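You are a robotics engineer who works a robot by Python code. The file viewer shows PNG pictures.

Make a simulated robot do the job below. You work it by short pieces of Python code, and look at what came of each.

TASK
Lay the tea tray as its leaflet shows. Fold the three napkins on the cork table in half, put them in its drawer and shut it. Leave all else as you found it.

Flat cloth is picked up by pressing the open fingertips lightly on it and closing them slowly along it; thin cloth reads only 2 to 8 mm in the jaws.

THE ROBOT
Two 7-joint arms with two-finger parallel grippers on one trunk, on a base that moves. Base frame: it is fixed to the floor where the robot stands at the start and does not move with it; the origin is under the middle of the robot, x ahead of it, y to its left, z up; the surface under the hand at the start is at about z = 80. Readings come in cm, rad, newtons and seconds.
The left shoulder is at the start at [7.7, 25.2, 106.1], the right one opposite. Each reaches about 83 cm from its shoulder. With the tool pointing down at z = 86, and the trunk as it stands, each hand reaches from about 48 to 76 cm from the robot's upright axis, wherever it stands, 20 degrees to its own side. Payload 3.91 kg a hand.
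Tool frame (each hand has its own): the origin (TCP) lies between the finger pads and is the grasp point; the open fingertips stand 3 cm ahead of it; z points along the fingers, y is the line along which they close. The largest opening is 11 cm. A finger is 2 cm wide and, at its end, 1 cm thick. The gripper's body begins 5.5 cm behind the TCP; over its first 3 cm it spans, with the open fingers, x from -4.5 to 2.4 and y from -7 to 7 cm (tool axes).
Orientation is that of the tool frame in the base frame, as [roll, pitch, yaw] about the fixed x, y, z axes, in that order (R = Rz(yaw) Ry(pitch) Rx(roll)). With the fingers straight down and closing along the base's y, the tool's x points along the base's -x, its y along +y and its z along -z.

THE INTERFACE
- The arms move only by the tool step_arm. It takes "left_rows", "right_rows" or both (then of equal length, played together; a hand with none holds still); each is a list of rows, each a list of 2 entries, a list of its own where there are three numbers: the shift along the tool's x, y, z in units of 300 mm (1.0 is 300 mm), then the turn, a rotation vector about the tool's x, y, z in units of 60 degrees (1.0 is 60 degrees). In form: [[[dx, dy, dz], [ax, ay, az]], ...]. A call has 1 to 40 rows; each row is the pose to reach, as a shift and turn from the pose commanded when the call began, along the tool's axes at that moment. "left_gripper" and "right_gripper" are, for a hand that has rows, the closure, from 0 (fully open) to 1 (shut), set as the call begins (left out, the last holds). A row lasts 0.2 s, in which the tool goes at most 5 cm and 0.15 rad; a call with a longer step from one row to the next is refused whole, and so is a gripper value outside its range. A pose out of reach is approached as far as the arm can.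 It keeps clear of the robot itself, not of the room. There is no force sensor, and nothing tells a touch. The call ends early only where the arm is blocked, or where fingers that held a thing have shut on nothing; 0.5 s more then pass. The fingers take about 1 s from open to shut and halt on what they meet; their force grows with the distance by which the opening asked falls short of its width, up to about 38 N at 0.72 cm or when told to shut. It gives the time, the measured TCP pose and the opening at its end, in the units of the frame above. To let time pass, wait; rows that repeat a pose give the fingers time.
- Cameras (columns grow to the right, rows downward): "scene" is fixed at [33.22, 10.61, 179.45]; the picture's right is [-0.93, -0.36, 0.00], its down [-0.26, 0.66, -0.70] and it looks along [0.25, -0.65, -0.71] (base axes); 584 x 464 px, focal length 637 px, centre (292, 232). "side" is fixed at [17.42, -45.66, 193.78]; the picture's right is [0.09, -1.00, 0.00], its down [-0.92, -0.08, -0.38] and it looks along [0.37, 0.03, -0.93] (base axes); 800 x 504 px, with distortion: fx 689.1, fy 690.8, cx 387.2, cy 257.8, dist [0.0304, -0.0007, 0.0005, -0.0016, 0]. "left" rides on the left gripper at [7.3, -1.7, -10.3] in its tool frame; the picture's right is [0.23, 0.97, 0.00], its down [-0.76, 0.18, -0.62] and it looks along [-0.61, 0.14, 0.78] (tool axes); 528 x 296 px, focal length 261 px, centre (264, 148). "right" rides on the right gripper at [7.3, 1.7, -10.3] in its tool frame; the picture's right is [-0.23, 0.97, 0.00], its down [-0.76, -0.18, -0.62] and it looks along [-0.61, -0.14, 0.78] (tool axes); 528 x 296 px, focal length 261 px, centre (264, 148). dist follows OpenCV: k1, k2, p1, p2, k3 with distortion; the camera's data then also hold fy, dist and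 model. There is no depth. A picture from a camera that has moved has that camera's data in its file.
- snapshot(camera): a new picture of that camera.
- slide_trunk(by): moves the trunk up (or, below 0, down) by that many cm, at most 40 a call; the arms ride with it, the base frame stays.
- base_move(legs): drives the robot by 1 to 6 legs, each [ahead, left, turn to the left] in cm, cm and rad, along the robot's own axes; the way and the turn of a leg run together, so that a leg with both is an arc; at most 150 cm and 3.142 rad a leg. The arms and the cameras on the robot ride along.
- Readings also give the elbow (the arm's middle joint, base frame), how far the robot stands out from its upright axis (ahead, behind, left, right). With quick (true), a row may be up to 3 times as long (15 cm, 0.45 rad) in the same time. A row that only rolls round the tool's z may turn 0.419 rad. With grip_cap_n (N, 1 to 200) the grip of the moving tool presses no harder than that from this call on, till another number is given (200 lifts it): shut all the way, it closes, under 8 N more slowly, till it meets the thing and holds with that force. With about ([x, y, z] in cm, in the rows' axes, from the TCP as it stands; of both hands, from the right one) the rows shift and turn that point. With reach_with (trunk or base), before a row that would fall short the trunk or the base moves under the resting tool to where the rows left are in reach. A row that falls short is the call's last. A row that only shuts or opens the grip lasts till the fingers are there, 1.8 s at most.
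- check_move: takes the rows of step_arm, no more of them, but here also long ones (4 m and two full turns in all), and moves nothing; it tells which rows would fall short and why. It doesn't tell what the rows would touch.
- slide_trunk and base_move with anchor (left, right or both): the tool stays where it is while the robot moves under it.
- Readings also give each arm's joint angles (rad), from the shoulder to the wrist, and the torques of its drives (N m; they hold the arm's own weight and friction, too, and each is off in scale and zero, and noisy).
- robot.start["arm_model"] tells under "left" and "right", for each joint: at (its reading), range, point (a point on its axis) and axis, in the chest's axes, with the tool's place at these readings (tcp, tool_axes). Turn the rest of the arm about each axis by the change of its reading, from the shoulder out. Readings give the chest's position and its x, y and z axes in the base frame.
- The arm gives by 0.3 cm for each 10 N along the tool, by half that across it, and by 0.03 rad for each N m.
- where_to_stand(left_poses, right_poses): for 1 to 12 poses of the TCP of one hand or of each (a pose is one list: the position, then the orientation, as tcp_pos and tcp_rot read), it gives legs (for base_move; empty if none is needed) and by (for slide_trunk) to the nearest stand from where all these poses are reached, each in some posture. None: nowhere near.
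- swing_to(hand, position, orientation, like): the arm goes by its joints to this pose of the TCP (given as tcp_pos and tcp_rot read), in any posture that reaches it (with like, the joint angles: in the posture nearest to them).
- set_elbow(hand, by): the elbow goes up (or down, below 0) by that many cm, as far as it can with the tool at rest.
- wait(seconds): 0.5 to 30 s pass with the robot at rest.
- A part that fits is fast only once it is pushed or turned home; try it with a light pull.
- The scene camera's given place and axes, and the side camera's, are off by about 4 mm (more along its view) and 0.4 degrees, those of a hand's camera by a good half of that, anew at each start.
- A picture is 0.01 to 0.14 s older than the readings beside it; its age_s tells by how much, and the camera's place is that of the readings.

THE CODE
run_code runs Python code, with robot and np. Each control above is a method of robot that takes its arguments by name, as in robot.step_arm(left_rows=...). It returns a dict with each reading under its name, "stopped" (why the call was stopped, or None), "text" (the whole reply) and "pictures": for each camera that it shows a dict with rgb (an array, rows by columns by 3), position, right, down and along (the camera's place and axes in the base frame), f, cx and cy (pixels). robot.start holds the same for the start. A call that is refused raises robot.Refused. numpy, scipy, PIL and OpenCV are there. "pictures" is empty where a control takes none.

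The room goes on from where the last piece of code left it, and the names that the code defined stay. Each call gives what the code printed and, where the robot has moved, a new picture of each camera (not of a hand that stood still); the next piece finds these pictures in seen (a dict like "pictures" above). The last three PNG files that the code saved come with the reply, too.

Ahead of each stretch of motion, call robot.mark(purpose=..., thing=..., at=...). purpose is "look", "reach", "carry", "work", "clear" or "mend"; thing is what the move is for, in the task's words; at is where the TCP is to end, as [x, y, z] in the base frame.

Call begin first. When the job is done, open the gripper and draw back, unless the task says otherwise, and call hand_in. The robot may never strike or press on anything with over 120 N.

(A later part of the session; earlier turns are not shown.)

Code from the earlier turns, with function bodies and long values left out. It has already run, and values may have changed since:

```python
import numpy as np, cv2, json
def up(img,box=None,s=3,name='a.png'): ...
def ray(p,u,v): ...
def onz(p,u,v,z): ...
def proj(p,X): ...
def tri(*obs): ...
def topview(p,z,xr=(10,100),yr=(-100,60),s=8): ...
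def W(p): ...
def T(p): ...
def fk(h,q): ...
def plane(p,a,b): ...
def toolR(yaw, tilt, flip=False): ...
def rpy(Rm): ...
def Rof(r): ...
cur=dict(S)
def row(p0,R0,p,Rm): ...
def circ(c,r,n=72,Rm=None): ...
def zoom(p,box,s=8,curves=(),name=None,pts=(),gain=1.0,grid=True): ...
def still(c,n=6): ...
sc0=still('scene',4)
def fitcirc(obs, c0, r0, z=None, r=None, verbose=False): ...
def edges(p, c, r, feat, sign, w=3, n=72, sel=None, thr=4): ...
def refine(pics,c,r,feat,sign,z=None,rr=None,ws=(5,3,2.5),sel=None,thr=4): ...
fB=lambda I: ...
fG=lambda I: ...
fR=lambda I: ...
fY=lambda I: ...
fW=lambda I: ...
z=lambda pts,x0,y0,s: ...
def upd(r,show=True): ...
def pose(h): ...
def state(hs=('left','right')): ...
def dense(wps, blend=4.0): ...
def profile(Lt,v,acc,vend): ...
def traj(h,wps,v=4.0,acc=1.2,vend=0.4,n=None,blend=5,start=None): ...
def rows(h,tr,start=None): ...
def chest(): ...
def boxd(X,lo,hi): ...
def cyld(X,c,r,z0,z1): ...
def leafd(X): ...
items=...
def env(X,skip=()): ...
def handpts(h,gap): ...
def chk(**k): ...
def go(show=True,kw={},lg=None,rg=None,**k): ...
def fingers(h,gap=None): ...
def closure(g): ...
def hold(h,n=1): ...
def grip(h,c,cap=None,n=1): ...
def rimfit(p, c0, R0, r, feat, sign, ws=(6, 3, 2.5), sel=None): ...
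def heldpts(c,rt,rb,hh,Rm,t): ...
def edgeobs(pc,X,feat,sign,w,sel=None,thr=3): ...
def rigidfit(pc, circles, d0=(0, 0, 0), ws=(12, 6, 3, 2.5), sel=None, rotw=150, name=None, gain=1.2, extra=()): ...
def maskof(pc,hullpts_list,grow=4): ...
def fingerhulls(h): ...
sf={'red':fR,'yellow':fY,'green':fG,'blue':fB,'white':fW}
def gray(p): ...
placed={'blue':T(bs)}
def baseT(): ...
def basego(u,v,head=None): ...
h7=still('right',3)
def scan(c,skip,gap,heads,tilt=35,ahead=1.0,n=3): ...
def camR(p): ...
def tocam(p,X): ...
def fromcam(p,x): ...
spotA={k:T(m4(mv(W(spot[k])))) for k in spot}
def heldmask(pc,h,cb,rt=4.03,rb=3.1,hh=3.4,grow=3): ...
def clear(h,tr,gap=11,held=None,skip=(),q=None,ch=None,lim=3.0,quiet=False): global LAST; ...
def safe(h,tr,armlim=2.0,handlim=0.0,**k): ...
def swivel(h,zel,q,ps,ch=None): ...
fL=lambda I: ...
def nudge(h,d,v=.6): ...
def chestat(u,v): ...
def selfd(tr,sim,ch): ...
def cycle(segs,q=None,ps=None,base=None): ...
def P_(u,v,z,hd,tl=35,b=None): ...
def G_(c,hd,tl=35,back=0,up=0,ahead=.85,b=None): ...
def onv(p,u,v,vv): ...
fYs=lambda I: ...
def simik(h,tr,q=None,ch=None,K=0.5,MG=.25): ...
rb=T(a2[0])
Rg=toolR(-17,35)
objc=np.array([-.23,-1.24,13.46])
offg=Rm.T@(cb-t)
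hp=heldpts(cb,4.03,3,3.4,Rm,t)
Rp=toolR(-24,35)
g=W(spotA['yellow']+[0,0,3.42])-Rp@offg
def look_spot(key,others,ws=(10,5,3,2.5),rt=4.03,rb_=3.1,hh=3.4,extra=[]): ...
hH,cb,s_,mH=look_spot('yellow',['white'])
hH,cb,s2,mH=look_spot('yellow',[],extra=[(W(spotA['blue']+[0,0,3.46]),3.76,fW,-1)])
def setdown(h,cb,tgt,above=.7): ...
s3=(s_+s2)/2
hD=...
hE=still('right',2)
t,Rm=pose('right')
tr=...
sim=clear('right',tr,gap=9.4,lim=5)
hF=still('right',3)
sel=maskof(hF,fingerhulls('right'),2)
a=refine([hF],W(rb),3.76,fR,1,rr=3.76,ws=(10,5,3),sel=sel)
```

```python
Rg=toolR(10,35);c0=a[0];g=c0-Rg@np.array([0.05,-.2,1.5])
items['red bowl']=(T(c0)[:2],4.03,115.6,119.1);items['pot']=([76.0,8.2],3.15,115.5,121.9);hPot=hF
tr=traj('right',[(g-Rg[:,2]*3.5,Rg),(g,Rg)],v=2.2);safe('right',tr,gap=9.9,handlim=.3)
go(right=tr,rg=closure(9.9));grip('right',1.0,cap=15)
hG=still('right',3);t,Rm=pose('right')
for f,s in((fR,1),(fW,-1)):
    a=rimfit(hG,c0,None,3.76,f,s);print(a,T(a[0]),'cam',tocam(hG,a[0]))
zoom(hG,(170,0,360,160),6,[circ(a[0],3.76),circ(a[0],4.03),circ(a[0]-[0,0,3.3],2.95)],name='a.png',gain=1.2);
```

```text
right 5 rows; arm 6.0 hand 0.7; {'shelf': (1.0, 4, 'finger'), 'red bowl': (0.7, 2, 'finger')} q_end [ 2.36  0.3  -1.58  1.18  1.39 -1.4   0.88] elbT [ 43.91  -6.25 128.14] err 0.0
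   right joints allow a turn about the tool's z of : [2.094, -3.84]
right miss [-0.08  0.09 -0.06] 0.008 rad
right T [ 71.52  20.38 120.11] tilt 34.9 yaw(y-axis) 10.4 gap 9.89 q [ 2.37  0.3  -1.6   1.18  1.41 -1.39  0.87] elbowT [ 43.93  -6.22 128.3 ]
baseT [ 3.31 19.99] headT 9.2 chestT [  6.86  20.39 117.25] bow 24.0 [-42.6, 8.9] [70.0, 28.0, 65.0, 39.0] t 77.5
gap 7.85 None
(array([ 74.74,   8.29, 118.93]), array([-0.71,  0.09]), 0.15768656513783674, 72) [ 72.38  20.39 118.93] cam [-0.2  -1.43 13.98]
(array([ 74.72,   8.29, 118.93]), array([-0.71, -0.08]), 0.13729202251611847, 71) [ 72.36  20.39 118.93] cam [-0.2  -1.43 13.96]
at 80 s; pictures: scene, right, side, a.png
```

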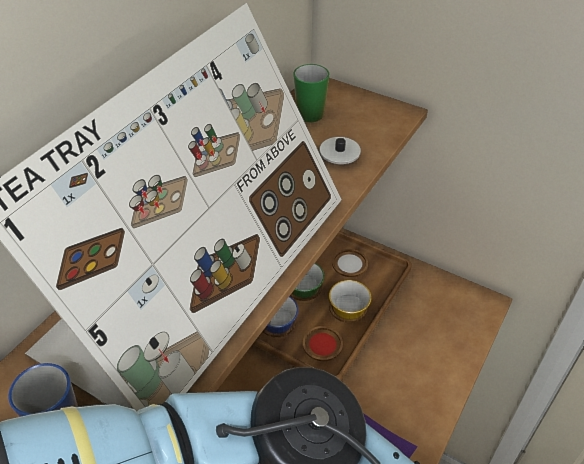

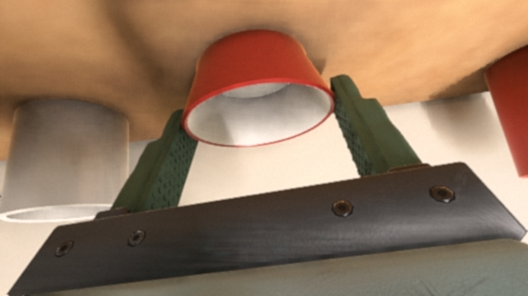

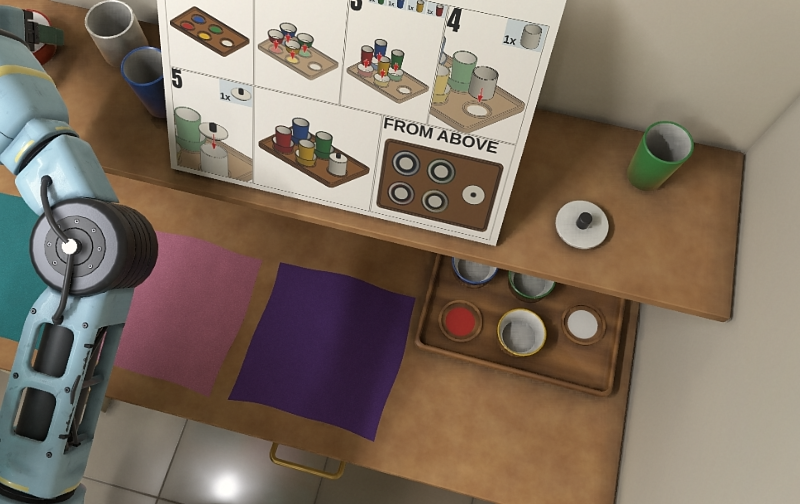

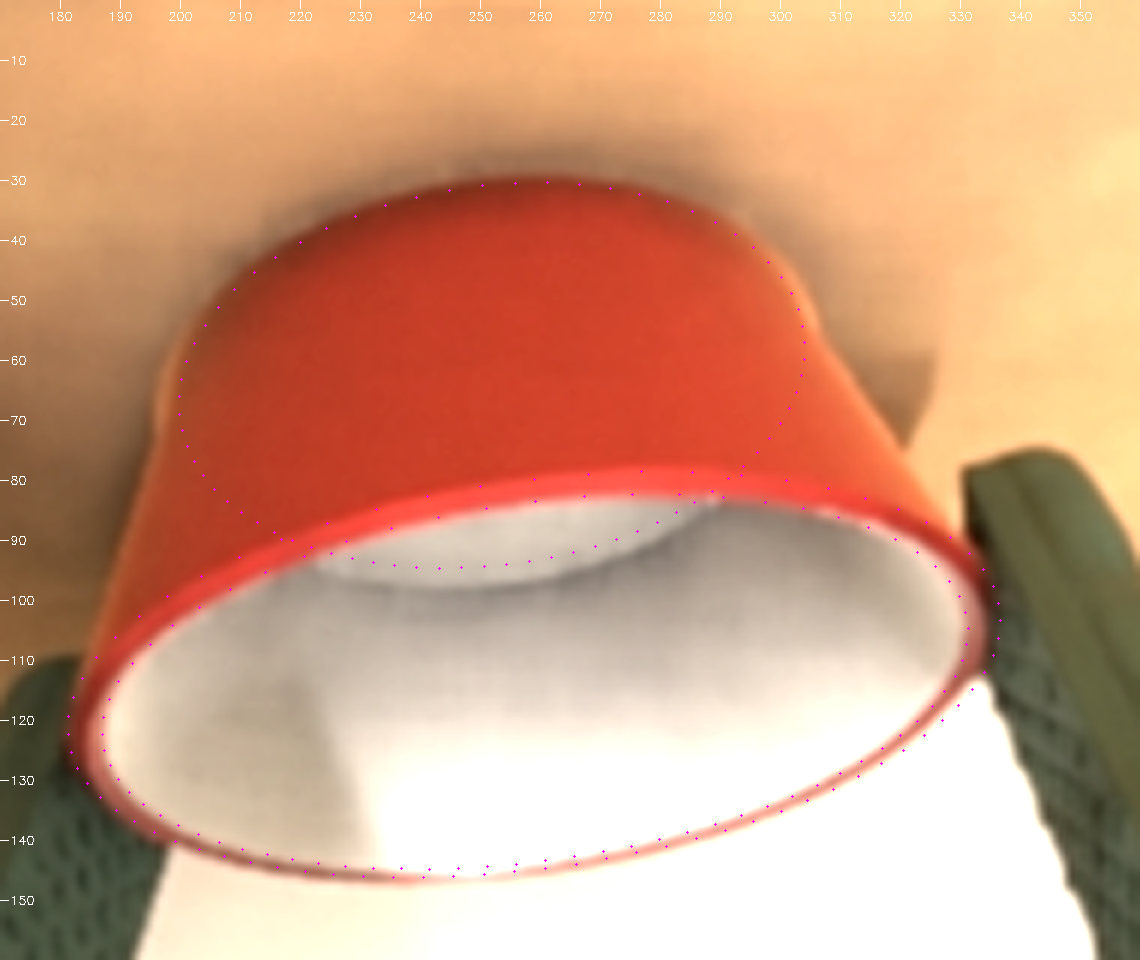

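```python
objc=np.array([-.2,-1.43,13.96]);cb=fromcam(hG,objc);offg=Rm.T@(cb-t);hp=heldpts(cb,4.03,3,3.4,Rm,t);del items['red bowl']
Rp=toolR(-44,35);g=W(spotA['red']+[-.1,.05,3.42])-Rp@offg
tr=traj('right',[(t+[0,0,2.6],Rg,2),P_(50.5,6,122.8,10,b=4),P_(50,-10,103,-5,b=10),P_(53,-33,92,-38,b=10),(g+W([-1,.8,5]),Rp,3.5),(g+[0,0,1.4],Rp)],v=4)
safe('right',tr,gap=8,held=hp,handlim=.3,armlim=3)
robot.mark(purpose='carry',thing='red bowl',at=list(g))
go(right=tr)
hH,cb,s_,mH=look_spot('red',[],extra=[(W(placed['yellow']+[0,0,3.46]),3.76,fW,-1)])
```

```text
right 27 rows; arm 5.9 hand 0.5; {'table': (2.0, 26, 'held'), 'shelf': (0.5, 0, 'held'), 'trayrim': (1.6, 25, 'held'), 't blue bowl': (1.9, 26, 'finger'), 't yellow bowl': (1.8, 26, 'finger')} q_end [ 2.    1.47 -2.04  1.38  1.03 -0.78  1.21] elbT [ 23.91 -35.65 115.12] err 0.0
   right joints allow a turn about the tool's z of : [1.745, -4.189]
right miss [ 0.01 -0.11  0.21] 0.006 rad
right T [ 59.62 -44.87  86.57] tilt 35.2 yaw(y-axis) -44.3 gap 7.85 q [ 1.92  1.48 -1.94  1.38  1.02 -0.8   1.2 ] elbowT [ 23.75 -35.68 114.89]
baseT [ 3.31 19.98] headT 9.2 chestT [  6.88  20.39 117.25] bow 24.0 [-42.6, 8.9] [51.0, 28.0, 65.0, 78.0] t 85.6
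fit shiftT [-0.09  0.31  0.09] rot deg [-0.05  0.   -0.04] med px 0.05 [31, 15]
thing-spot [-0.07 -0.38  4.94] spot [ 60.11 -45.22  80.46]
at 86 s; pictures: scene, right, side, a.png, b.png
```

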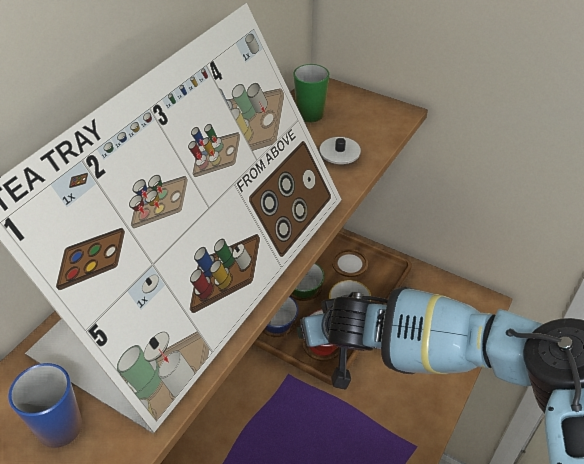

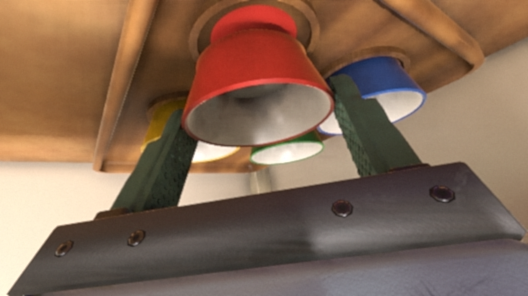

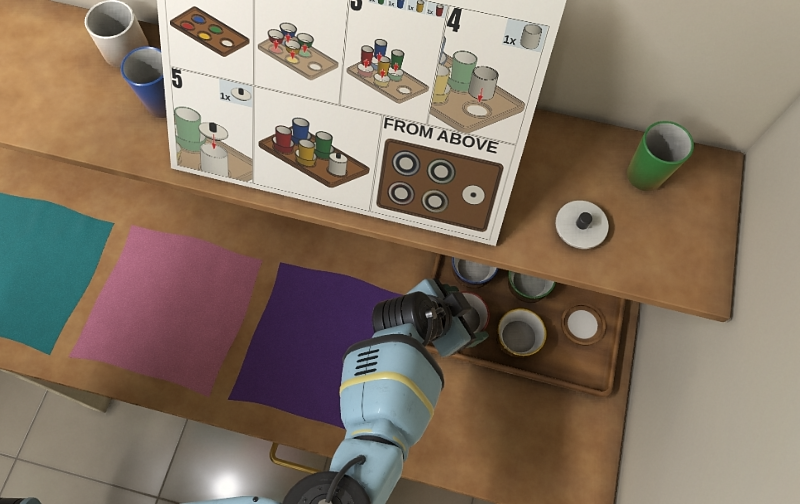

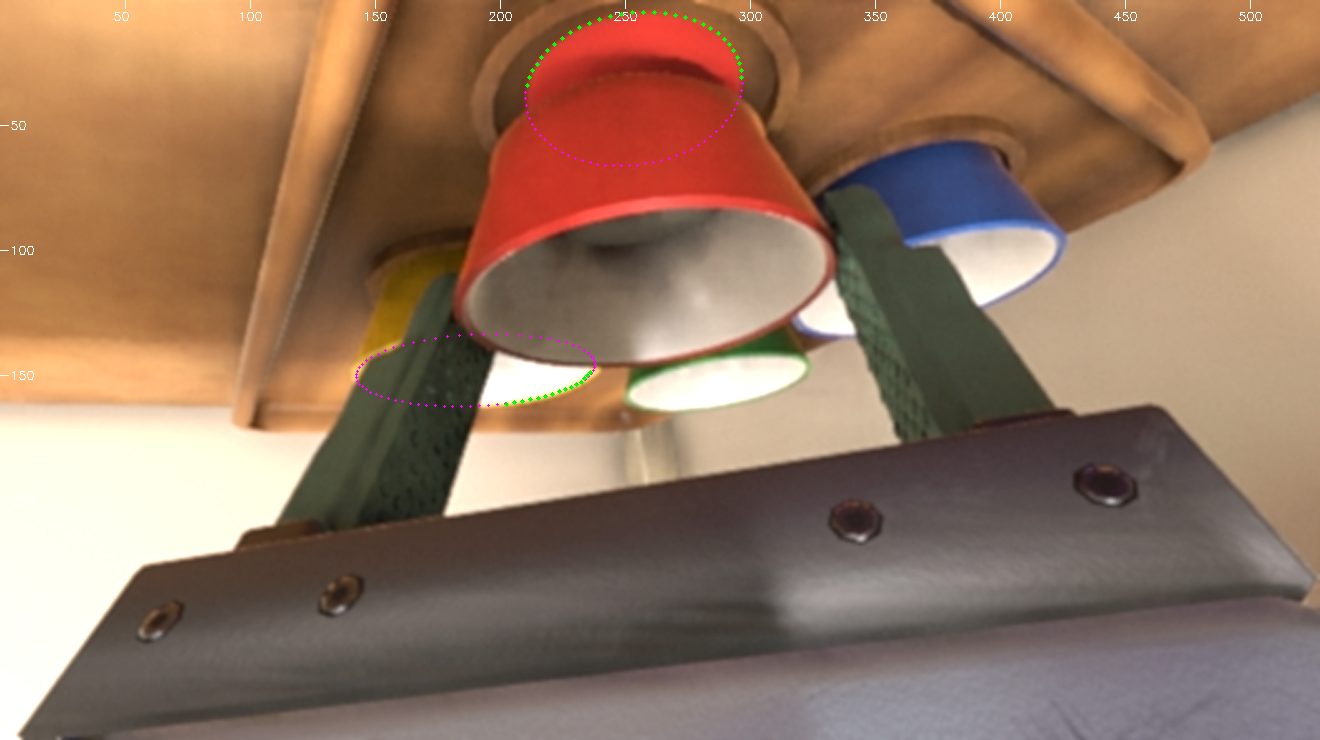

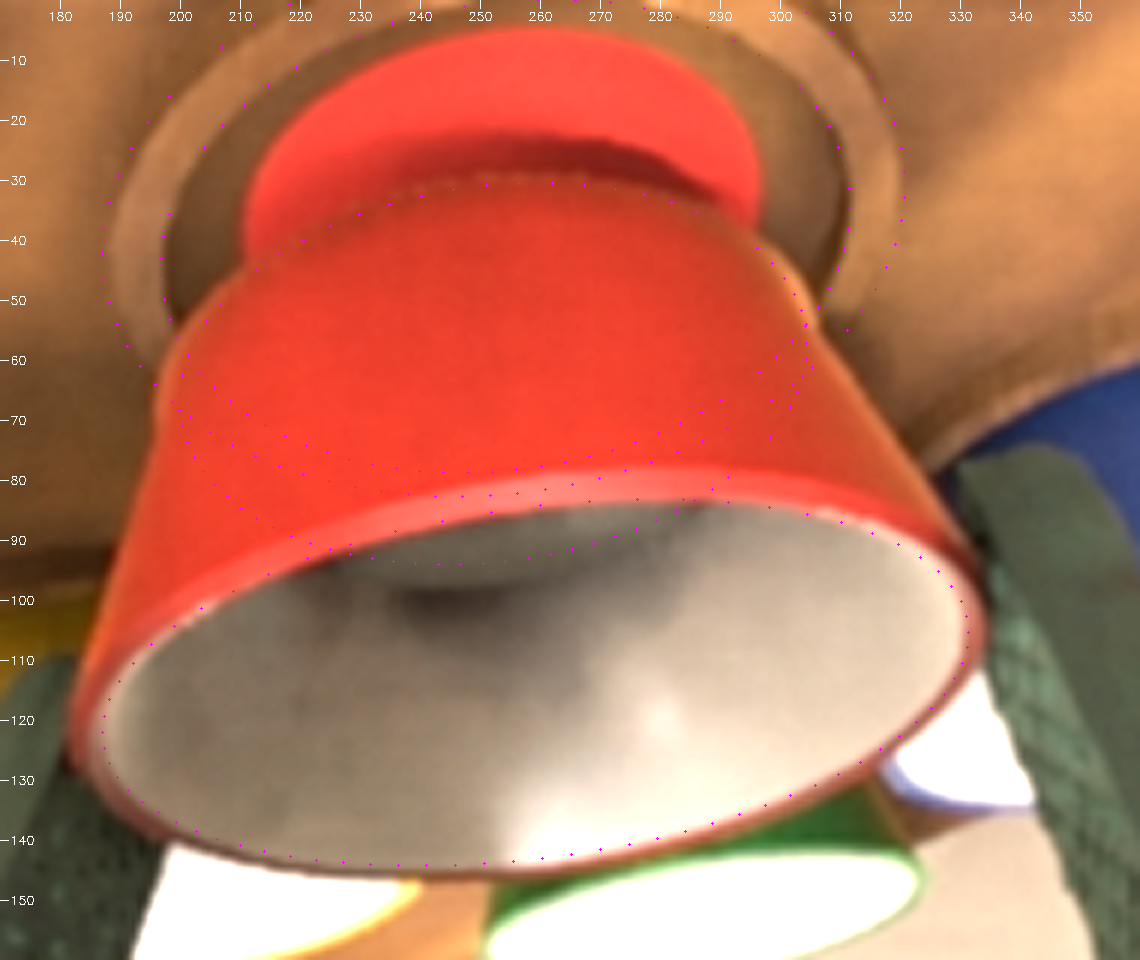

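```python
setdown('right',cb,s_+[0,0,3.40])
hD=still('right',2);zoom(hD,(150,0,380,160),5,name='b.png',gain=1.1);print(T(fromcam(hD,objc)-s_))
```

```text
right joints allow a turn about the tool's z of : [1.745, -4.189]
right miss [-0.07  0.05 -0.01] 0.000 rad
[-0.06  0.03  3.4 ]
at 87 s; pictures: scene, right, side, b.png
```

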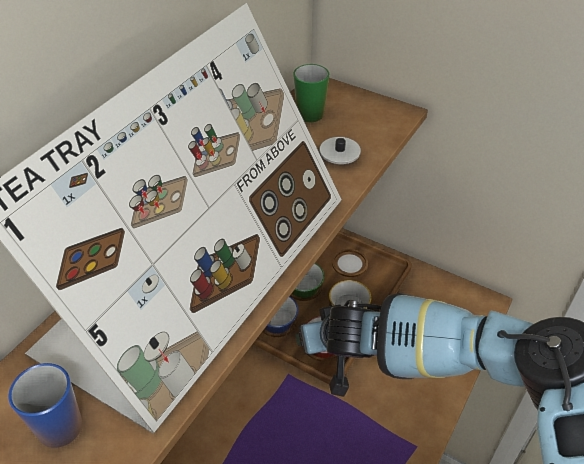

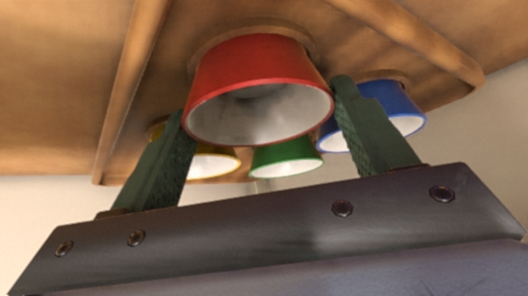

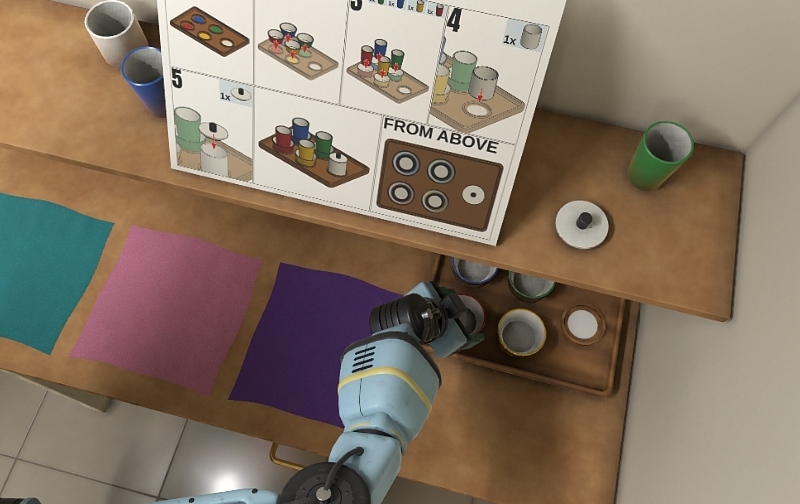

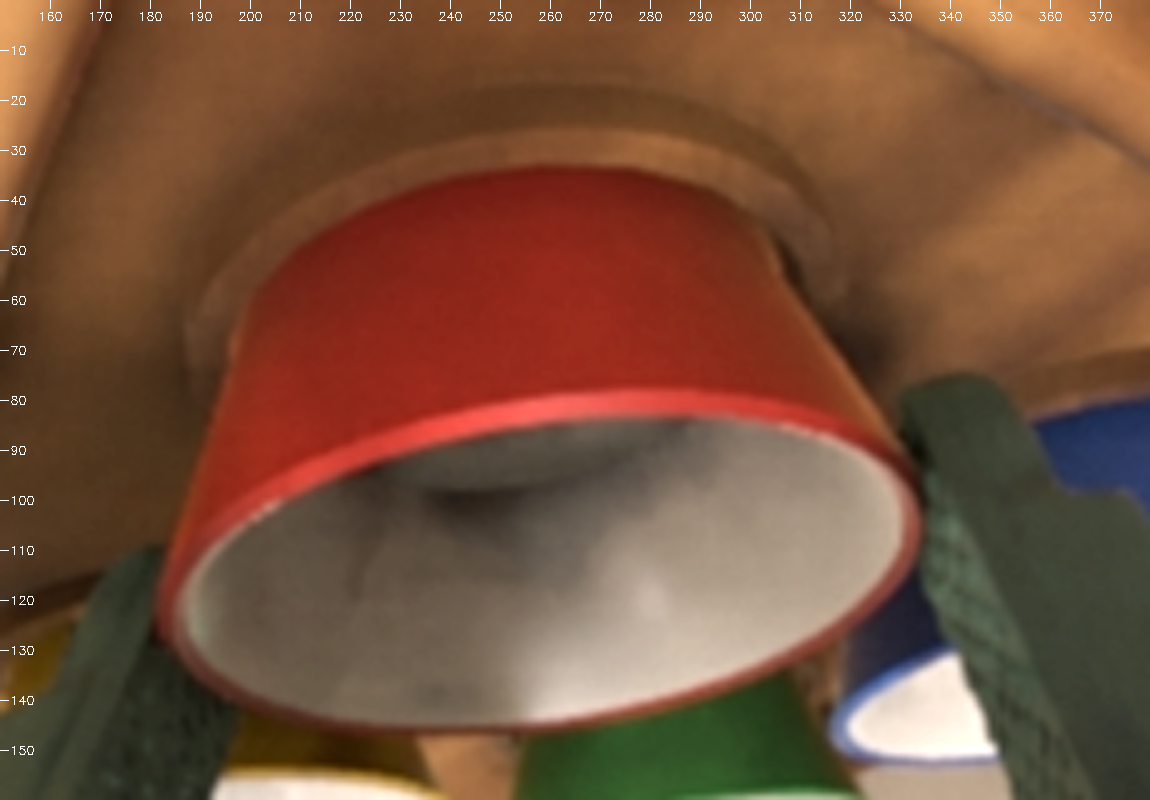

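```python
robot.mark(purpose='clear',thing='red bowl',at=list(W([56,-42,91])))
grip('right',closure(9.1))
hE=still('right',2);print('shift on release',cv2.phaseCorrelate(gray(hD)[70:160,205:315],gray(hE)[70:160,205:315])[0])
placed['red']=T(s_);items['t red bowl']=(T(s_)[:2],4.03,80.4,84.0)
items['blue cup']=([69.2,-.1],2.85,115.6,123.7)
for tl in(35,45,50):
    print('tilt',tl);scan([69.2,-.1,123.0],('blue cup','shelf'),7.4,range(-80,-20,10),tilt=tl,ahead=1.0)
print('leaflet edge',[T(tri((hF_,u,v),(sc0,153.5,433))[0]) for hF_,u,v in[(h7,0,0)]] if 0 else '')
```

```text
gap 9.14 None
shift on release (-0.14868237820860486, -0.6104118537196612)
tilt 35
-80 [('leaflet', 1.5), ('pot', 3.4), ('wallB', 4.9)]
-70 [('leaflet', 0.8), ('pot', 2.9), ('wallB', 5.2)]
-60 [('leaflet', 0.2), ('pot', 2.5), ('wallB', 5.8)]
-50 [('leaflet', -0.2), ('pot', 2.4), ('wallB', 6.5)]
-40 [('leaflet', -0.6), ('pot', 2.6), ('wallB', 7.3)]
-30 [('leaflet', -0.8), ('pot', 2.7), ('wallB', 7.7)]
tilt 45
-80 [('leaflet', 1.4), ('pot', 3.1), ('wallB', 5.2)]
-70 [('leaflet', 0.7), ('pot', 2.7), ('wallB', 5.7)]
-60 [('leaflet', 0.1), ('pot', 2.4), ('wallB', 6.4)]
-50 [('leaflet', -0.3), ('pot', 2.3), ('wallB', 6.8)]
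-40 [('leaflet', -0.7), ('pot', 2.5), ('wallB', 7.2)]
-30 [('leaflet', -0.8), ('pot', 2.7), ('wallB', 7.6)]
tilt 50
-80 [('leaflet', 1.3), ('pot', 2.9), ('wallB', 5.3)]
-70 [('leaflet', 0.6), ('pot', 2.6), ('wallB', 5.9)]
-60 [('leaflet', 0.1), ('pot', 2.4), ('wallB', 6.6)]
-50 [('leaflet', -0.4), ('pot', 2.3), ('wallB', 6.8)]
-40 [('leaflet', -0.7), ('pot', 2.5), ('wallB', 7.1)]
-30 [('leaflet', -0.9), ('pot', 2.7), ('wallB', 7.6)]
leaflet edge
at 87 s; pictures: scene, right, side
```

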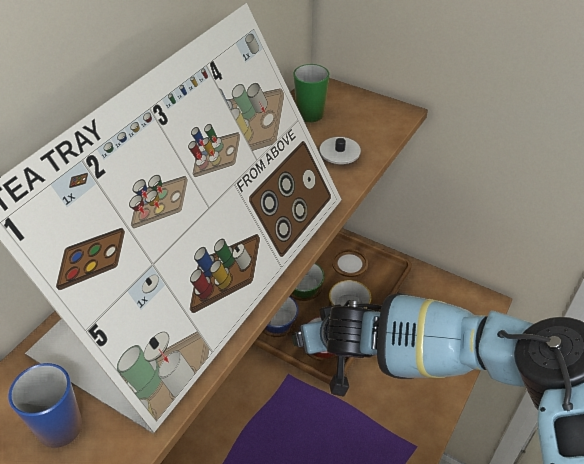

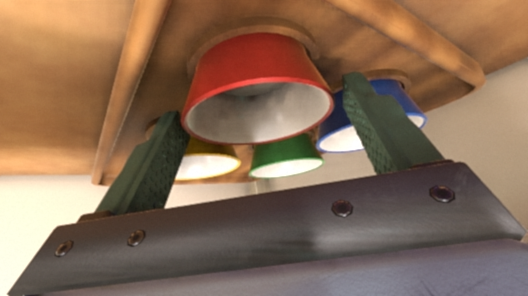

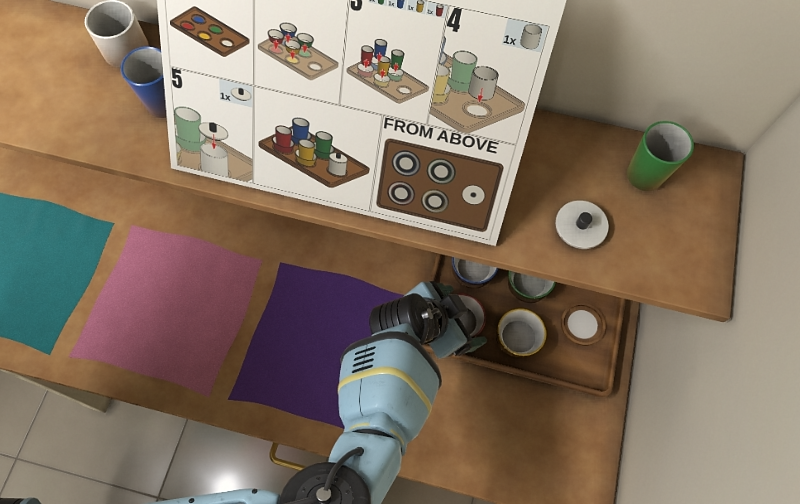

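```python
t,Rm=pose('right')
def cupheld(tl,ahead=1.0,dz=.7,rt=2.85,rb_=2.3,hh=8):
    Rm=toolR(0,tl);c=Rm[:,2]*ahead+[0,0,dz];return heldpts(c,rt,rb_,hh,Rm,np.zeros(3))
bc=[69.2,-.1,122.9];gc=[74.0,-63.3,123.0]
def cuptgt(k): return placed[k]+[0,0,.35+8-.7]
for tl in(45,52):
  for bs_,hd in[((6,48),-75),((9,52),-75),((9,40),-72)]:
    print(tl,bs_,hd);H=cupheld(tl);tb=cuptgt('blue')
    cycle([('out',[(t-Rm[:,2]*5+[0,0,1],Rm,3),P_(50,-30,97,-45,40,b=8),P_(50,bs_[1]*0-18,124,-55,tl)],dict(gap=9.1)),('base',bs_),
      ('to pre',[P_(58,14,128,-65,tl),G_(bc,hd,tl,back=6,ahead=1)],dict(gap=7.4)),('grasp',[G_(bc,hd,tl,ahead=1)],dict(gap=7.4,skip=('blue cup','shelf'))),
      ('lift',[G_(bc,hd,tl,up=2,ahead=1,b=1.5),P_(64,7,126,-68,tl,b=4),P_(50,7,125,-45,tl,b=5),P_(50,bs_[1]-48,98,-25,tl)],dict(gap=5.7,held=H,skip=('blue cup',))),('base',(8,2)),
      ('place',[P_(57,-45.5,93.5,-20,tl),G_(tb,-20,tl,up=4.3,ahead=1)],dict(gap=5.7,held=H,skip=('blue cup',))),('down',[G_(tb,-20,tl,ahead=1)],dict(gap=5.7,skip=('blue cup',)))])
```

```text
45 (6, 48) -75
  out      n17 arm 5.8 hand 0.3 self 15.7 err 2.6 J4max 2.30 J6min -2.01 [ 2.97  1.18 -2.02  2.13  1.35 -2.01  1.75] [ 26.88 -31.99 128.43]
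  to pre   n9 arm 10.6 hand 2.6 self 14.4 err 2.5 J4max 2.09 J6min -2.01 [ 2.82  0.78 -2.2   1.26  1.3  -1.87  1.61] [ 37.01   5.47 134.14]
  grasp    n5 arm 6.6 hand 1.0 self 25.2 err 0.0 J4max 1.27 J6min -1.86 [ 2.76  0.87 -2.2   1.26  1.22 -1.79  1.6 ] [ 36.98   3.24 131.53]
  lift     n16 arm 7.3 hand 0.6 self 17.4 err 1.8 J4max 2.44 J6min -2.01 [ 2.49  2.02 -2.12  2.38  0.68 -1.26  1.09] [ 10.46  -8.42 109.21]
  place    n9 arm 2.0 hand 1.0 self 24.4 err 0.0 J4max 2.36 J6min -1.23 [ 2.4   1.38 -2.35  1.79  0.72 -0.83  1.36] [ 30.93 -52.68 117.92]
  down     n4 arm 2.2 hand 1.9 self 30.0 err 0.0 J4max 1.78 J6min -0.81 [ 2.27  1.33 -2.35  1.74  0.61 -0.75  1.51] [ 32.5  -51.96 117.24]
45 (9, 52) -75
  out      n17 arm 5.8 hand 0.3 self 15.7 err 2.6 J4max 2.30 J6min -2.01 [ 2.97  1.18 -2.02  2.13  1.35 -2.01  1.75] [ 26.88 -31.99 128.43]
  to pre   n9 arm 10.6 hand 2.6 self 15.6 err 3.9 J4max 2.09 J6min -2.01 [ 2.85  0.93 -2.13  1.37  1.19 -1.94  1.56] [ 37.63   5.43 132.12]
  grasp    n5 arm 6.6 hand 1.0 self 27.5 err 0.0 J4max 1.38 J6min -1.92 [ 2.79  1.02 -2.14  1.37  1.12 -1.84  1.54] [ 37.35   3.57 129.46]
  lift     n16 arm 7.3 hand 0.6 self 18.9 err 4.5 J4max 2.50 J6min -2.01 [ 2.41  2.12 -2.05  2.46  0.68 -1.24  1.06] [ 10.11  -3.71 109.14]
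  place    n9 arm 2.0 hand 1.0 self 23.6 err 0.0 J4max 2.43 J6min -1.22 [ 2.4   1.38 -2.35  1.79  0.72 -0.83  1.36] [ 30.93 -52.68 117.92]
  down     n4 arm 2.2 hand 1.9 self 30.0 err 0.0 J4max 1.78 J6min -0.81 [ 2.27  1.33 -2.35  1.74  0.61 -0.75  1.51] [ 32.5  -51.96 117.24]
45 (9, 40) -72
  out      n17 arm 5.8 hand 0.3 self 15.7 err 2.6 J4max 2.30 J6min -2.01 [ 2.97  1.18 -2.02  2.13  1.35 -2.01  1.75] [ 26.88 -31.99 128.43]
  to pre   n10 arm 11.0 hand 2.6 self 7.8 err 2.7 J4max 2.11 J6min -2.01 [ 2.89  0.71 -2.22  1.47  1.44 -1.93  1.8 ] [ 39.24  -1.03 136.42]
  grasp    n5 arm 6.9 hand 0.8 self 18.7 err 0.0 J4max 1.50 J6min -1.92 [ 2.83  0.82 -2.22  1.5   1.34 -1.87  1.79] [ 39.4   -3.78 133.52]
  lift     n17 arm 7.3 hand 0.6 self 10.3 err 3.5 J4max 2.51 J6min -2.01 [ 2.49  2.14 -2.1   2.46  0.68 -1.28  1.02] [ 10.09 -15.27 107.49]
  place    n9 arm 2.0 hand 1.0 self 23.6 err 0.0 J4max 2.43 J6min -1.26 [ 2.4   1.38 -2.35  1.79  0.72 -0.83  1.36] [ 30.93 -52.68 117.92]
  down     n4 arm 2.2 hand 1.9 self 30.0 err 0.0 J4max 1.78 J6min -0.81 [ 2.27  1.33 -2.35  1.74  0.61 -0.75  1.51] [ 32.5  -51.96 117.24]
52 (6, 48) -75
  out      n17 arm 5.8 hand 0.3 self 14.3 err 3.3 J4max 2.33 J6min -2.01 [ 2.97  1.17 -2.05  2.2   1.24 -2.01  1.77] [ 27.05 -31.86 128.52]
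  to pre   n9 arm 10.3 hand 2.6 self 12.8 err 3.2 J4max 2.16 J6min -2.01 [ 2.83  0.78 -2.24  1.36  1.22 -1.88  1.68] [ 36.95   5.42 134.17]
  grasp    n5 arm 5.9 hand 1.0 self 23.9 err 0.0 J4max 1.36 J6min -1.86 [ 2.76  0.87 -2.24  1.34  1.13 -1.8   1.65] [ 36.92   3.16 131.51]
  lift     n16 arm 6.8 hand 0.6 self 15.7 err 1.9 J4max 2.50 J6min -2.01 [ 2.47  2.06 -2.17  2.42  0.49 -1.18  1.16] [  9.16  -8.08 108.75]
  place    n9 arm 3.3 hand 1.0 self 23.4 err 0.0 J4max 2.40 J6min -1.16 [ 2.35  1.4  -2.35  1.84  0.48 -0.82  1.55] [ 30.38 -52.95 117.28]
  down     n4 arm 3.6 hand 2.0 self 29.3 err 0.0 J4max 1.82 J6min -0.81 [ 2.22  1.34 -2.35  1.78  0.35 -0.77  1.72] [ 32.16 -52.14 116.64]
52 (9, 52) -75
  out      n17 arm 5.8 hand 0.3 self 14.3 err 3.3 J4max 2.33 J6min -2.01 [ 2.97  1.17 -2.05  2.2   1.24 -2.01  1.77] [ 27.05 -31.86 128.52]
  to pre   n9 arm 10.3 hand 2.6 self 14.1 err 4.7 J4max 2.16 J6min -2.01 [ 2.86  0.94 -2.17  1.48  1.1  -1.94  1.63] [ 37.54   5.23 131.94]
  grasp    n5 arm 5.9 hand 1.0 self 26.3 err 0.0 J4max 1.47 J6min -1.93 [ 2.79  1.02 -2.17  1.45  1.02 -1.85  1.58] [ 37.22   3.36 129.26]
  lift     n16 arm 6.8 hand 0.6 self 17.3 err 3.9 J4max 2.51 J6min -2.01 [ 2.41  2.17 -2.12  2.5   0.49 -1.17  1.12] [  8.66  -3.06 108.2 ]
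  place    n9 arm 3.3 hand 1.0 self 22.6 err 0.0 J4max 2.47 J6min -1.15 [ 2.35  1.4  -2.35  1.84  0.48 -0.82  1.55] [ 30.38 -52.95 117.28]
  down     n4 arm 3.6 hand 2.0 self 29.3 err 0.0 J4max 1.82 J6min -0.81 [ 2.22  1.34 -2.35  1.78  0.35 -0.77  1.72] [ 32.16 -52.14 116.64]
52 (9, 40) -72
  out      n17 arm 5.8 hand 0.3 self 14.3 err 3.3 J4max 2.33 J6min -2.01 [ 2.97  1.17 -2.05  2.2   1.24 -2.01  1.77] [ 27.05 -31.86 128.52]
  to pre   n10 arm 10.7 hand 2.6 self 6.3 err 3.6 J4max 2.18 J6min -2.01 [ 2.9   0.69 -2.27  1.55  1.37 -1.93  1.86] [ 39.3   -0.43 136.86]
  grasp    n5 arm 6.2 hand 0.8 self 17.2 err 0.0 J4max 1.57 J6min -1.93 [ 2.84  0.8  -2.27  1.57  1.26 -1.88  1.83] [ 39.48  -3.36 133.91]
  lift     n17 arm 7.0 hand 0.6 self 8.4 err 5.9 J4max 2.51 J6min -2.01 [ 2.47  2.19 -2.15  2.5   0.49 -1.19  1.08] [  8.58 -14.69 107.04]
  place    n9 arm 3.3 hand 1.0 self 22.6 err 0.0 J4max 2.47 J6min -1.17 [ 2.35  1.4  -2.35  1.84  0.48 -0.82  1.55] [ 30.38 -52.95 117.28]
  down     n4 arm 3.6 hand 2.0 self 29.3 err 0.0 J4max 1.82 J6min -0.81 [ 2.22  1.34 -2.35  1.78  0.35 -0.77  1.72] [ 32.16 -52.14 116.64]
at 87 s; pictures: none, as the robot has not moved
```

```python
for ah in(1.0,1.7):
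    scan([69.2,-.1,123.0],('blue cup','shelf'),7.0,range(-70,-50,5),tilt=50,ahead=ah)
def trip(tl,bs_,hd,el=None,ah=1.6,tb_=(7,3),ph=-20):
    print(tl,bs_,hd,el);H=cupheld(tl,ah);tb=cuptgt('blue')
    cycle(([('elbow',el)] if el else [])+[('out',[(t-Rm[:,2]*5+[0,0,1],Rm,3),P_(50,-30,97,-30,40,b=8),P_(51,-18,124,-25,tl)],dict(gap=9.1)),('base',bs_),
      ('to pre',[P_(60,11,128,-45,tl),G_(bc,hd,tl,back=6,ahead=ah)],dict(gap=7.)),('grasp',[G_(bc,hd,tl,ahead=ah)],dict(gap=7.,skip=('blue cup','shelf'))),
      ('lift',[G_(bc,hd,tl,up=1.5,ahead=ah,b=1.2),P_(64,7,126,-45,tl,b=4),P_(51,5,125,-10,tl,b=5),P_(51,bs_[1]-48,97,-10,tl)],dict(gap=5.7,held=H,skip=('blue cup',))),('base',tb_),
      ('place',[P_(57,-45.5,93.5,ph,tl),G_(tb,ph,tl,up=4.3,ahead=ah)],dict(gap=5.7,held=H,skip=('blue cup',))),('down',[G_(tb,ph,tl,ahead=ah)],dict(gap=5.7,skip=('blue cup',)))])
trip(52,(5,46),-63);trip(52,(5,46),-63,el=98);trip(55,(3,46),-63,el=98,tb_=(4,3))
```

```text
-70 [('leaflet', 0.7), ('pot', 2.7), ('wallB', 5.9)]
-65 [('leaflet', 0.4), ('pot', 2.6), ('wallB', 6.3)]
-60 [('leaflet', 0.2), ('pot', 2.5), ('wallB', 6.8)]
-55 [('leaflet', -0.1), ('pot', 2.5), ('wallB', 6.9)]
-70 [('leaflet', 1.2), ('pot', 2.7), ('wallB', 6.1)]
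-65 [('leaflet', 0.9), ('pot', 2.6), ('wallB', 6.6)]
-60 [('leaflet', 0.6), ('pot', 2.5), ('wallB', 7.0)]
-55 [('leaflet', 0.4), ('pot', 2.5), ('wallB', 7.2)]
52 (5, 46) -63 None
  out      n17 arm 6.1 hand 0.3 self 16.6 err 0.0 J4max 2.36 J6min -1.86 [ 2.53  1.43 -1.41  2.28  1.16 -1.86  1.22] [ 24.16 -35.26 120.87]
  to pre   n9 arm 11.4 hand 2.9 self 15.8 err 0.0 J4max 2.25 J6min -1.98 [ 2.79  0.87 -2.07  1.51  1.12 -1.87  1.57] [ 35.22   1.08 132.37]
  grasp    n5 arm 7.5 hand 0.7 self 22.8 err 0.0 J4max 1.50 J6min -1.85 [ 2.74  0.93 -2.11  1.46  1.06 -1.75  1.54] [ 35.24  -0.36 130.24]
  lift     n19 arm 8.3 hand 0.5 self 20.4 err 0.0 J4max 2.40 J6min -1.79 [ 2.51  2.11 -2.18  2.31  0.68 -0.92  0.79] [  7.13  -9.54 107.54]
  place    n8 arm 3.6 hand 1.0 self 26.6 err 0.0 J4max 2.29 J6min -0.97 [ 2.36  1.4  -2.35  1.8   0.5  -0.8   1.52] [ 29.38 -51.94 117.37]
  down     n4 arm 3.8 hand 2.4 self 29.9 err 0.0 J4max 1.79 J6min -0.78 [ 2.23  1.34 -2.35  1.75  0.37 -0.74  1.69] [ 31.12 -51.16 116.74]
52 (5, 46) -63 98
   swivel [ 0.51  0.96  0.21  1.37  0.52 -1.22  0.69] [ 21.65 -30.64  98.17]
  out      n17 arm 6.1 hand 0.3 self 16.6 err 0.0 J4max 2.37 J6min -1.82 [ 0.5   1.84  0.51  2.28  1.27 -1.62  1.31] [ 19.54 -35.21 126.85]
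  to pre   n9 arm 11.4 hand 2.9 self 15.8 err 0.0 J4max 2.25 J6min -1.67 [-0.13  2.4   0.68  1.51  1.35 -1.67  1.64] [ 32.89   3.39 137.33]
  grasp    n5 arm 7.5 hand 0.7 self 22.0 err 0.0 J4max 1.50 J6min -1.66 [-0.2   2.32  0.66  1.46  1.26 -1.58  1.61] [ 33.73   1.63 134.78]
  lift     n19 arm 8.3 hand 0.5 self 20.4 err 0.0 J4max 2.40 J6min -1.77 [ 0.06  0.61  0.78  2.31  0.69 -1.35  0.23] [10.69  0.06 91.42]
  place    n8 arm 4.7 hand 1.0 self 22.8 err 0.0 J4max 2.29 J6min -1.34 [ 0.59  0.67  0.25  1.8   0.31 -1.25  0.42] [ 27.04 -41.09  91.89]
  down     n4 arm 5.6 hand 2.4 self 24.4 err 0.0 J4max 1.79 J6min -1.23 [ 0.55  0.63  0.24  1.75  0.27 -1.14  0.42] [ 25.78 -40.12  90.65]
55 (3, 46) -63 98
   swivel [ 0.51  0.96  0.21  1.37  0.52 -1.22  0.69] [ 21.65 -30.64  98.17]
  out      n17 arm 6.1 hand 0.3 self 15.9 err 0.0 J4max 2.38 J6min -1.82 [ 0.51  1.82  0.49  2.32  1.21 -1.62  1.32] [ 19.53 -35.42 126.22]
  to pre   n9 arm 11.3 hand 2.9 self 16.0 err 0.0 J4max 2.28 J6min -1.67 [-0.21  2.41  0.73  1.46  1.27 -1.67  1.64] [ 32.51   4.11 136.43]
  grasp    n5 arm 7.2 hand 0.7 self 22.1 err 0.0 J4max 1.45 J6min -1.67 [-0.29  2.34  0.74  1.4   1.18 -1.58  1.61] [ 33.37   2.37 133.74]
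  lift     n19 arm 8.0 hand 0.5 self 20.8 err 0.0 J4max 2.37 J6min -1.63 [-0.01  0.72  0.72  2.27  0.66 -1.19  0.36] [ 8.31 -2.54 94.  ]
  place    n9 arm 5.7 hand 1.0 self 24.1 err 0.0 J4max 2.25 J6min -1.20 [ 0.65  0.76  0.11  1.71  0.3  -1.13  0.53] [ 25.38 -42.68  93.93]
  down     n4 arm 6.6 hand 2.4 self 25.8 err 0.0 J4max 1.69 J6min -1.11 [ 0.61  0.72  0.1   1.64  0.25 -1.03  0.54] [ 24.42 -41.74  92.6 ]
at 87 s; pictures: none, as the robot has not moved
```

```python
TL=52;AH=1.6
tr=traj('right',[(t-Rm[:,2]*6+[0,0,1],Rm)],v=3);safe('right',tr,gap=9.1,handlim=.2);go(right=tr,show=False)
robot.mark(purpose='reach',thing='blue cup',at=list(G_(bc,-63,TL,ahead=AH)[0]))
upd(robot.set_elbow(hand='right',by=96-cur['right_elbow'][2]));state(('right',))
tr=traj('right',[P_(50.5,-30,100,-30,42,b=10),P_(52,-18,126,-28,TL)],v=4.3);safe('right',tr,gap=9.1,handlim=1.5,armlim=3)
go(right=tr,rg=closure(7.0));basego(5,45)
```

```text
right 5 rows; arm 5.5 hand 0.3; {'trayrim': (0.8, 0, 'finger'), 't blue bowl': (2.3, 0, 'finger'), 't yellow bowl': (2.3, 0, 'finger'), 't red bowl': (0.3, 0, 'finger')} q_end [ 2.09  1.6  -1.97  1.62  0.95 -0.98  1.22] elbT [ 19.92 -36.79 115.53] err 0.0
   right joints allow a turn about the tool's z of : [1.745, -4.189]
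right miss [-0.05  0.05 -0.  ] 0.002 rad
   right hand out of reach, approached as far as the arm can : row 1
right T [ 57.1  -41.99  90.92] tilt 35.2 yaw(y-axis) -44.3 gap 9.14 q [ 2.06  1.6  -1.94  1.62  0.95 -0.98  1.23] elbowT [ 19.85 -36.76 115.62]
baseT [ 3.31 19.99] headT 9.2 chestT [  6.83  20.39 117.32] bow 23.9 [-42.6, 8.9] [49.0, 28.0, 65.0, 75.0] t 89.5
right 15 rows; arm 5.4 hand 1.3; {'shelf': (1.3, 9, 'finger'), 'leaflet': (2.5, 9, 'finger')} q_end [ 2.57  1.36 -1.43  2.21  1.15 -1.91  1.23] elbT [ 25.77 -34.37 122.35] err 0.0
Traceback (most recent call last):
  File "code50", line 6, in <module>
    tr=traj('right',[P_(50.5,-30,100,-30,42,b=10),P_(52,-18,126,-28,TL)],v=4.3);safe('right',tr,gap=9.1,handlim=1.5,armlim=3)
                                                                                ~~~~^^^^^^^^^^^^^^^^^^^^^^^^^^^^^^^^^^^^^^^^^
  File "code32", line 19, in safe
    if LAST['arm']<armlim or LAST['hand']<handlim or not txt.startswith('every'): raise RuntimeError('not run: %s %s'%(LAST,txt))
                                                                                  ^^^^^^^^^^^^^^^^^^^^^^^^^^^^^^^^^^^^^^^^^^^^^^^
RuntimeError: not run: {'arm': np.float64(5.419451349381008), 'hand': np.float64(1.303397441956406), 'err': np.float64(0.00036440808186399213)} every row is in reach
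at 90 s; pictures: scene, right, side
```

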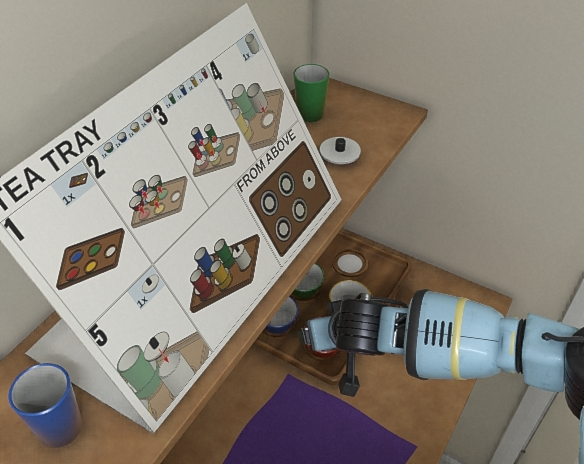

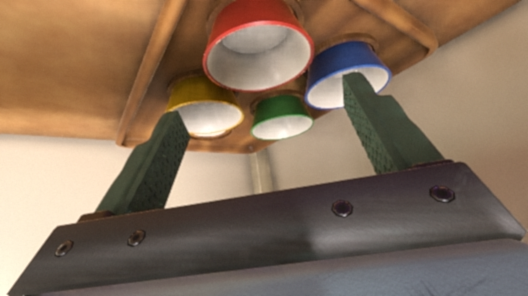

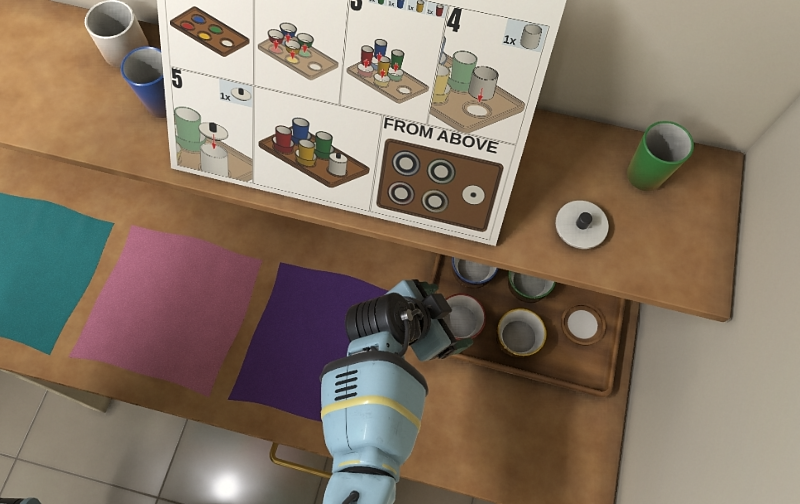

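```python
h4b=still('right',3);sel=maskof(h4b,fingerhulls('right'),2)
for k,f,s in[('red',fW,-1),('yellow',fW,-1),('green',fW,-1),('blue',fW,-1)]:
    a=refine([h4b],W(placed[k]+[0,0,3.45]),3.76,f,s,rr=3.76,ws=(5,3,2),sel=sel);print(k,T(a[0]),a[2:],placed[k])
t,Rm=pose('right');H=cupheld(TL,AH);tb=cuptgt('blue');tg=cuptgt('green')
def trip2(bs_,tb_,ph,gh):
    print(bs_,tb_,ph,gh);hd=-63;tl=TL;ah=AH
    cycle([('out',[P_(49.5,-30,100,-25,42,b=10),P_(50.5,-18,126,-20,TL)],dict(gap=9.1)),('base',bs_),
      ('to pre',[P_(60,11,128,-45,tl),G_(bc,hd,tl,back=6,ahead=ah)],dict(gap=7.)),('grasp',[G_(bc,hd,tl,ahead=ah)],dict(gap=7.,skip=('blue cup','shelf'))),
      ('lift',[G_(bc,hd,tl,up=1.5,ahead=ah,b=1.2),P_(64,7,126,-45,tl,b=4),P_(51,5,125,-10,tl,b=5),P_(51,bs_[1]-48,97,-10,tl)],dict(gap=5.7,held=H,skip=('blue cup',))),('base',tb_),
      ('place',[P_(57,-45.5,93.5,ph,tl),G_(tb,ph,tl,up=4.3,ahead=ah)],dict(gap=5.7,held=H,skip=('blue cup',))),('down',[G_(tb,ph,tl,ahead=ah)],dict(gap=5.7,skip=('blue cup',))),
      ('to green',[G_(tb,ph,tl,ahead=ah,back=6,b=3),P_(50.5,-52,96,-10,tl,b=6),P_(50.5,-56,122,-10,tl,b=8),G_(gc,gh,tl,back=7,ahead=ah)],dict(gap=7.4)),('grasp',[G_(gc,gh,tl,ahead=ah)],dict(gap=7.4,skip=('green cup',))),
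      ('carry',[G_(gc,gh,tl,ahead=ah,up=1.8,b=1.5),P_(51,-62,125.5,-10,tl,b=4),P_(51,-57,95,ph,tl,b=6),P_(60,-55.5,93.3,ph,tl),G_(tg,ph,tl,up=4.3,ahead=ah)],dict(gap=5.7,held=H,skip=('green cup',)))])
trip2((5,45),(7,-3),-15,-15);trip2((5,45),(8,-6),-5,-15)
```

```text
red [ 60.07 -45.21  83.82] (0.030349919347283174, [71]) [ 60.11 -45.22  80.46]
yellow [ 59.52 -54.29  84.44] (0.03938883519975089, [37]) [ 60.04 -55.46  80.43]
green [ 70.04 -54.93  83.92] (0.0479020101593191, [72]) [ 70.17 -55.4   80.5 ]
blue [ 70.11 -45.17  83.87] (0.024957440829308713, [46]) [ 70.22 -45.47  80.35]
(5, 45) (7, -3) -15 -15
  out      n15 arm 5.5 hand 3.1 self 17.7 err 0.0 J4max 2.36 J6min -1.84 [ 2.49  1.44 -1.29  2.25  1.22 -1.84  1.11] [ 23.84 -35.39 120.76]
  to pre   n10 arm 11.4 hand 2.9 self 15.1 err 0.0 J4max 2.24 J6min -1.99 [ 2.8   0.85 -2.08  1.51  1.14 -1.87  1.59] [ 35.43   0.63 132.79]
  grasp    n5 arm 7.5 hand 0.7 self 22.1 err 0.0 J4max 1.50 J6min -1.85 [ 2.74  0.92 -2.12  1.47  1.07 -1.76  1.56] [ 35.48  -0.9  130.6 ]
  lift     n19 arm 8.3 hand 0.5 self 19.5 err 0.0 J4max 2.41 J6min -1.80 [ 2.5   2.11 -2.17  2.31  0.68 -0.91  0.8 ] [  7.14 -10.59 107.7 ]
  place    n9 arm 3.3 hand 1.0 self 23.4 err 0.0 J4max 2.31 J6min -1.00 [ 2.35  1.33 -2.35  1.89  0.46 -0.84  1.59] [ 31.39 -56.98 118.02]
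  down     n4 arm 3.5 hand 2.4 self 27.2 err 0.0 J4max 1.88 J6min -0.83 [ 2.22  1.28 -2.35  1.84  0.33 -0.8   1.75] [ 33.05 -56.12 117.12]
  to green n20 arm 4.8 hand 3.0 self 24.9 err 0.0 J4max 2.35 J6min -1.43 [ 2.28  1.39 -1.14  1.38  1.17 -1.42  0.3 ] [ 29.33 -57.75 120.18]
  grasp    n5 arm 7.8 hand 4.1 self 35.8 err 0.0 J4max 1.36 J6min -1.39 [ 2.19  1.31 -1.19  1.21  1.17 -1.25  0.25] [ 31.94 -56.55 119.87]
  carry    n21 arm 4.7 hand 0.7 self 30.1 err 0.0 J4max 2.22 J6min -1.43 [ 2.4   1.49 -2.35  1.71  0.61 -0.62  1.27] [ 26.85 -58.9  116.48]
(5, 45) (8, -6) -5 -15
  out      n15 arm 5.5 hand 3.1 self 17.7 err 0.0 J4max 2.36 J6min -1.84 [ 2.49  1.44 -1.29  2.25  1.22 -1.84  1.11] [ 23.84 -35.39 120.76]
  to pre   n10 arm 11.4 hand 2.9 self 15.1 err 0.0 J4max 2.24 J6min -1.99 [ 2.8   0.85 -2.08  1.51  1.14 -1.87  1.59] [ 35.43   0.63 132.79]
  grasp    n5 arm 7.5 hand 0.7 self 22.1 err 0.0 J4max 1.50 J6min -1.85 [ 2.74  0.92 -2.12  1.47  1.07 -1.76  1.56] [ 35.48  -0.9  130.6 ]
  lift     n19 arm 8.3 hand 0.5 self 19.5 err 0.0 J4max 2.41 J6min -1.80 [ 2.5   2.11 -2.17  2.31  0.68 -0.91  0.8 ] [  7.14 -10.59 107.7 ]
  place    n9 arm 3.8 hand 1.0 self 22.5 err 0.0 J4max 2.33 J6min -0.92 [ 2.35  1.37 -2.35  1.95  0.45 -0.74  1.47] [ 31.23 -60.56 117.63]
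  down     n4 arm 4.0 hand 2.4 self 26.4 err 0.0 J4max 1.94 J6min -0.73 [ 2.22  1.32 -2.35  1.89  0.28 -0.69  1.66] [ 32.95 -59.73 116.86]
  to green n20 arm 5.2 hand 3.0 self 23.5 err 0.0 J4max 2.45 J6min -1.46 [ 2.3   1.41 -1.17  1.51  1.17 -1.45  0.4 ] [ 29.69 -61.03 120.04]
  grasp    n5 arm 7.8 hand 4.1 self 34.1 err 0.0 J4max 1.49 J6min -1.43 [ 2.21  1.35 -1.23  1.35  1.16 -1.28  0.36] [ 31.95 -60.07 119.69]
  carry    n21 arm 4.9 hand 0.7 self 29.2 err 0.0 J4max 2.27 J6min -1.47 [ 2.42  1.54 -2.35  1.77  0.68 -0.52  1.07] [ 26.31 -62.37 115.86]
at 90 s; pictures: none, as the robot has not moved
```

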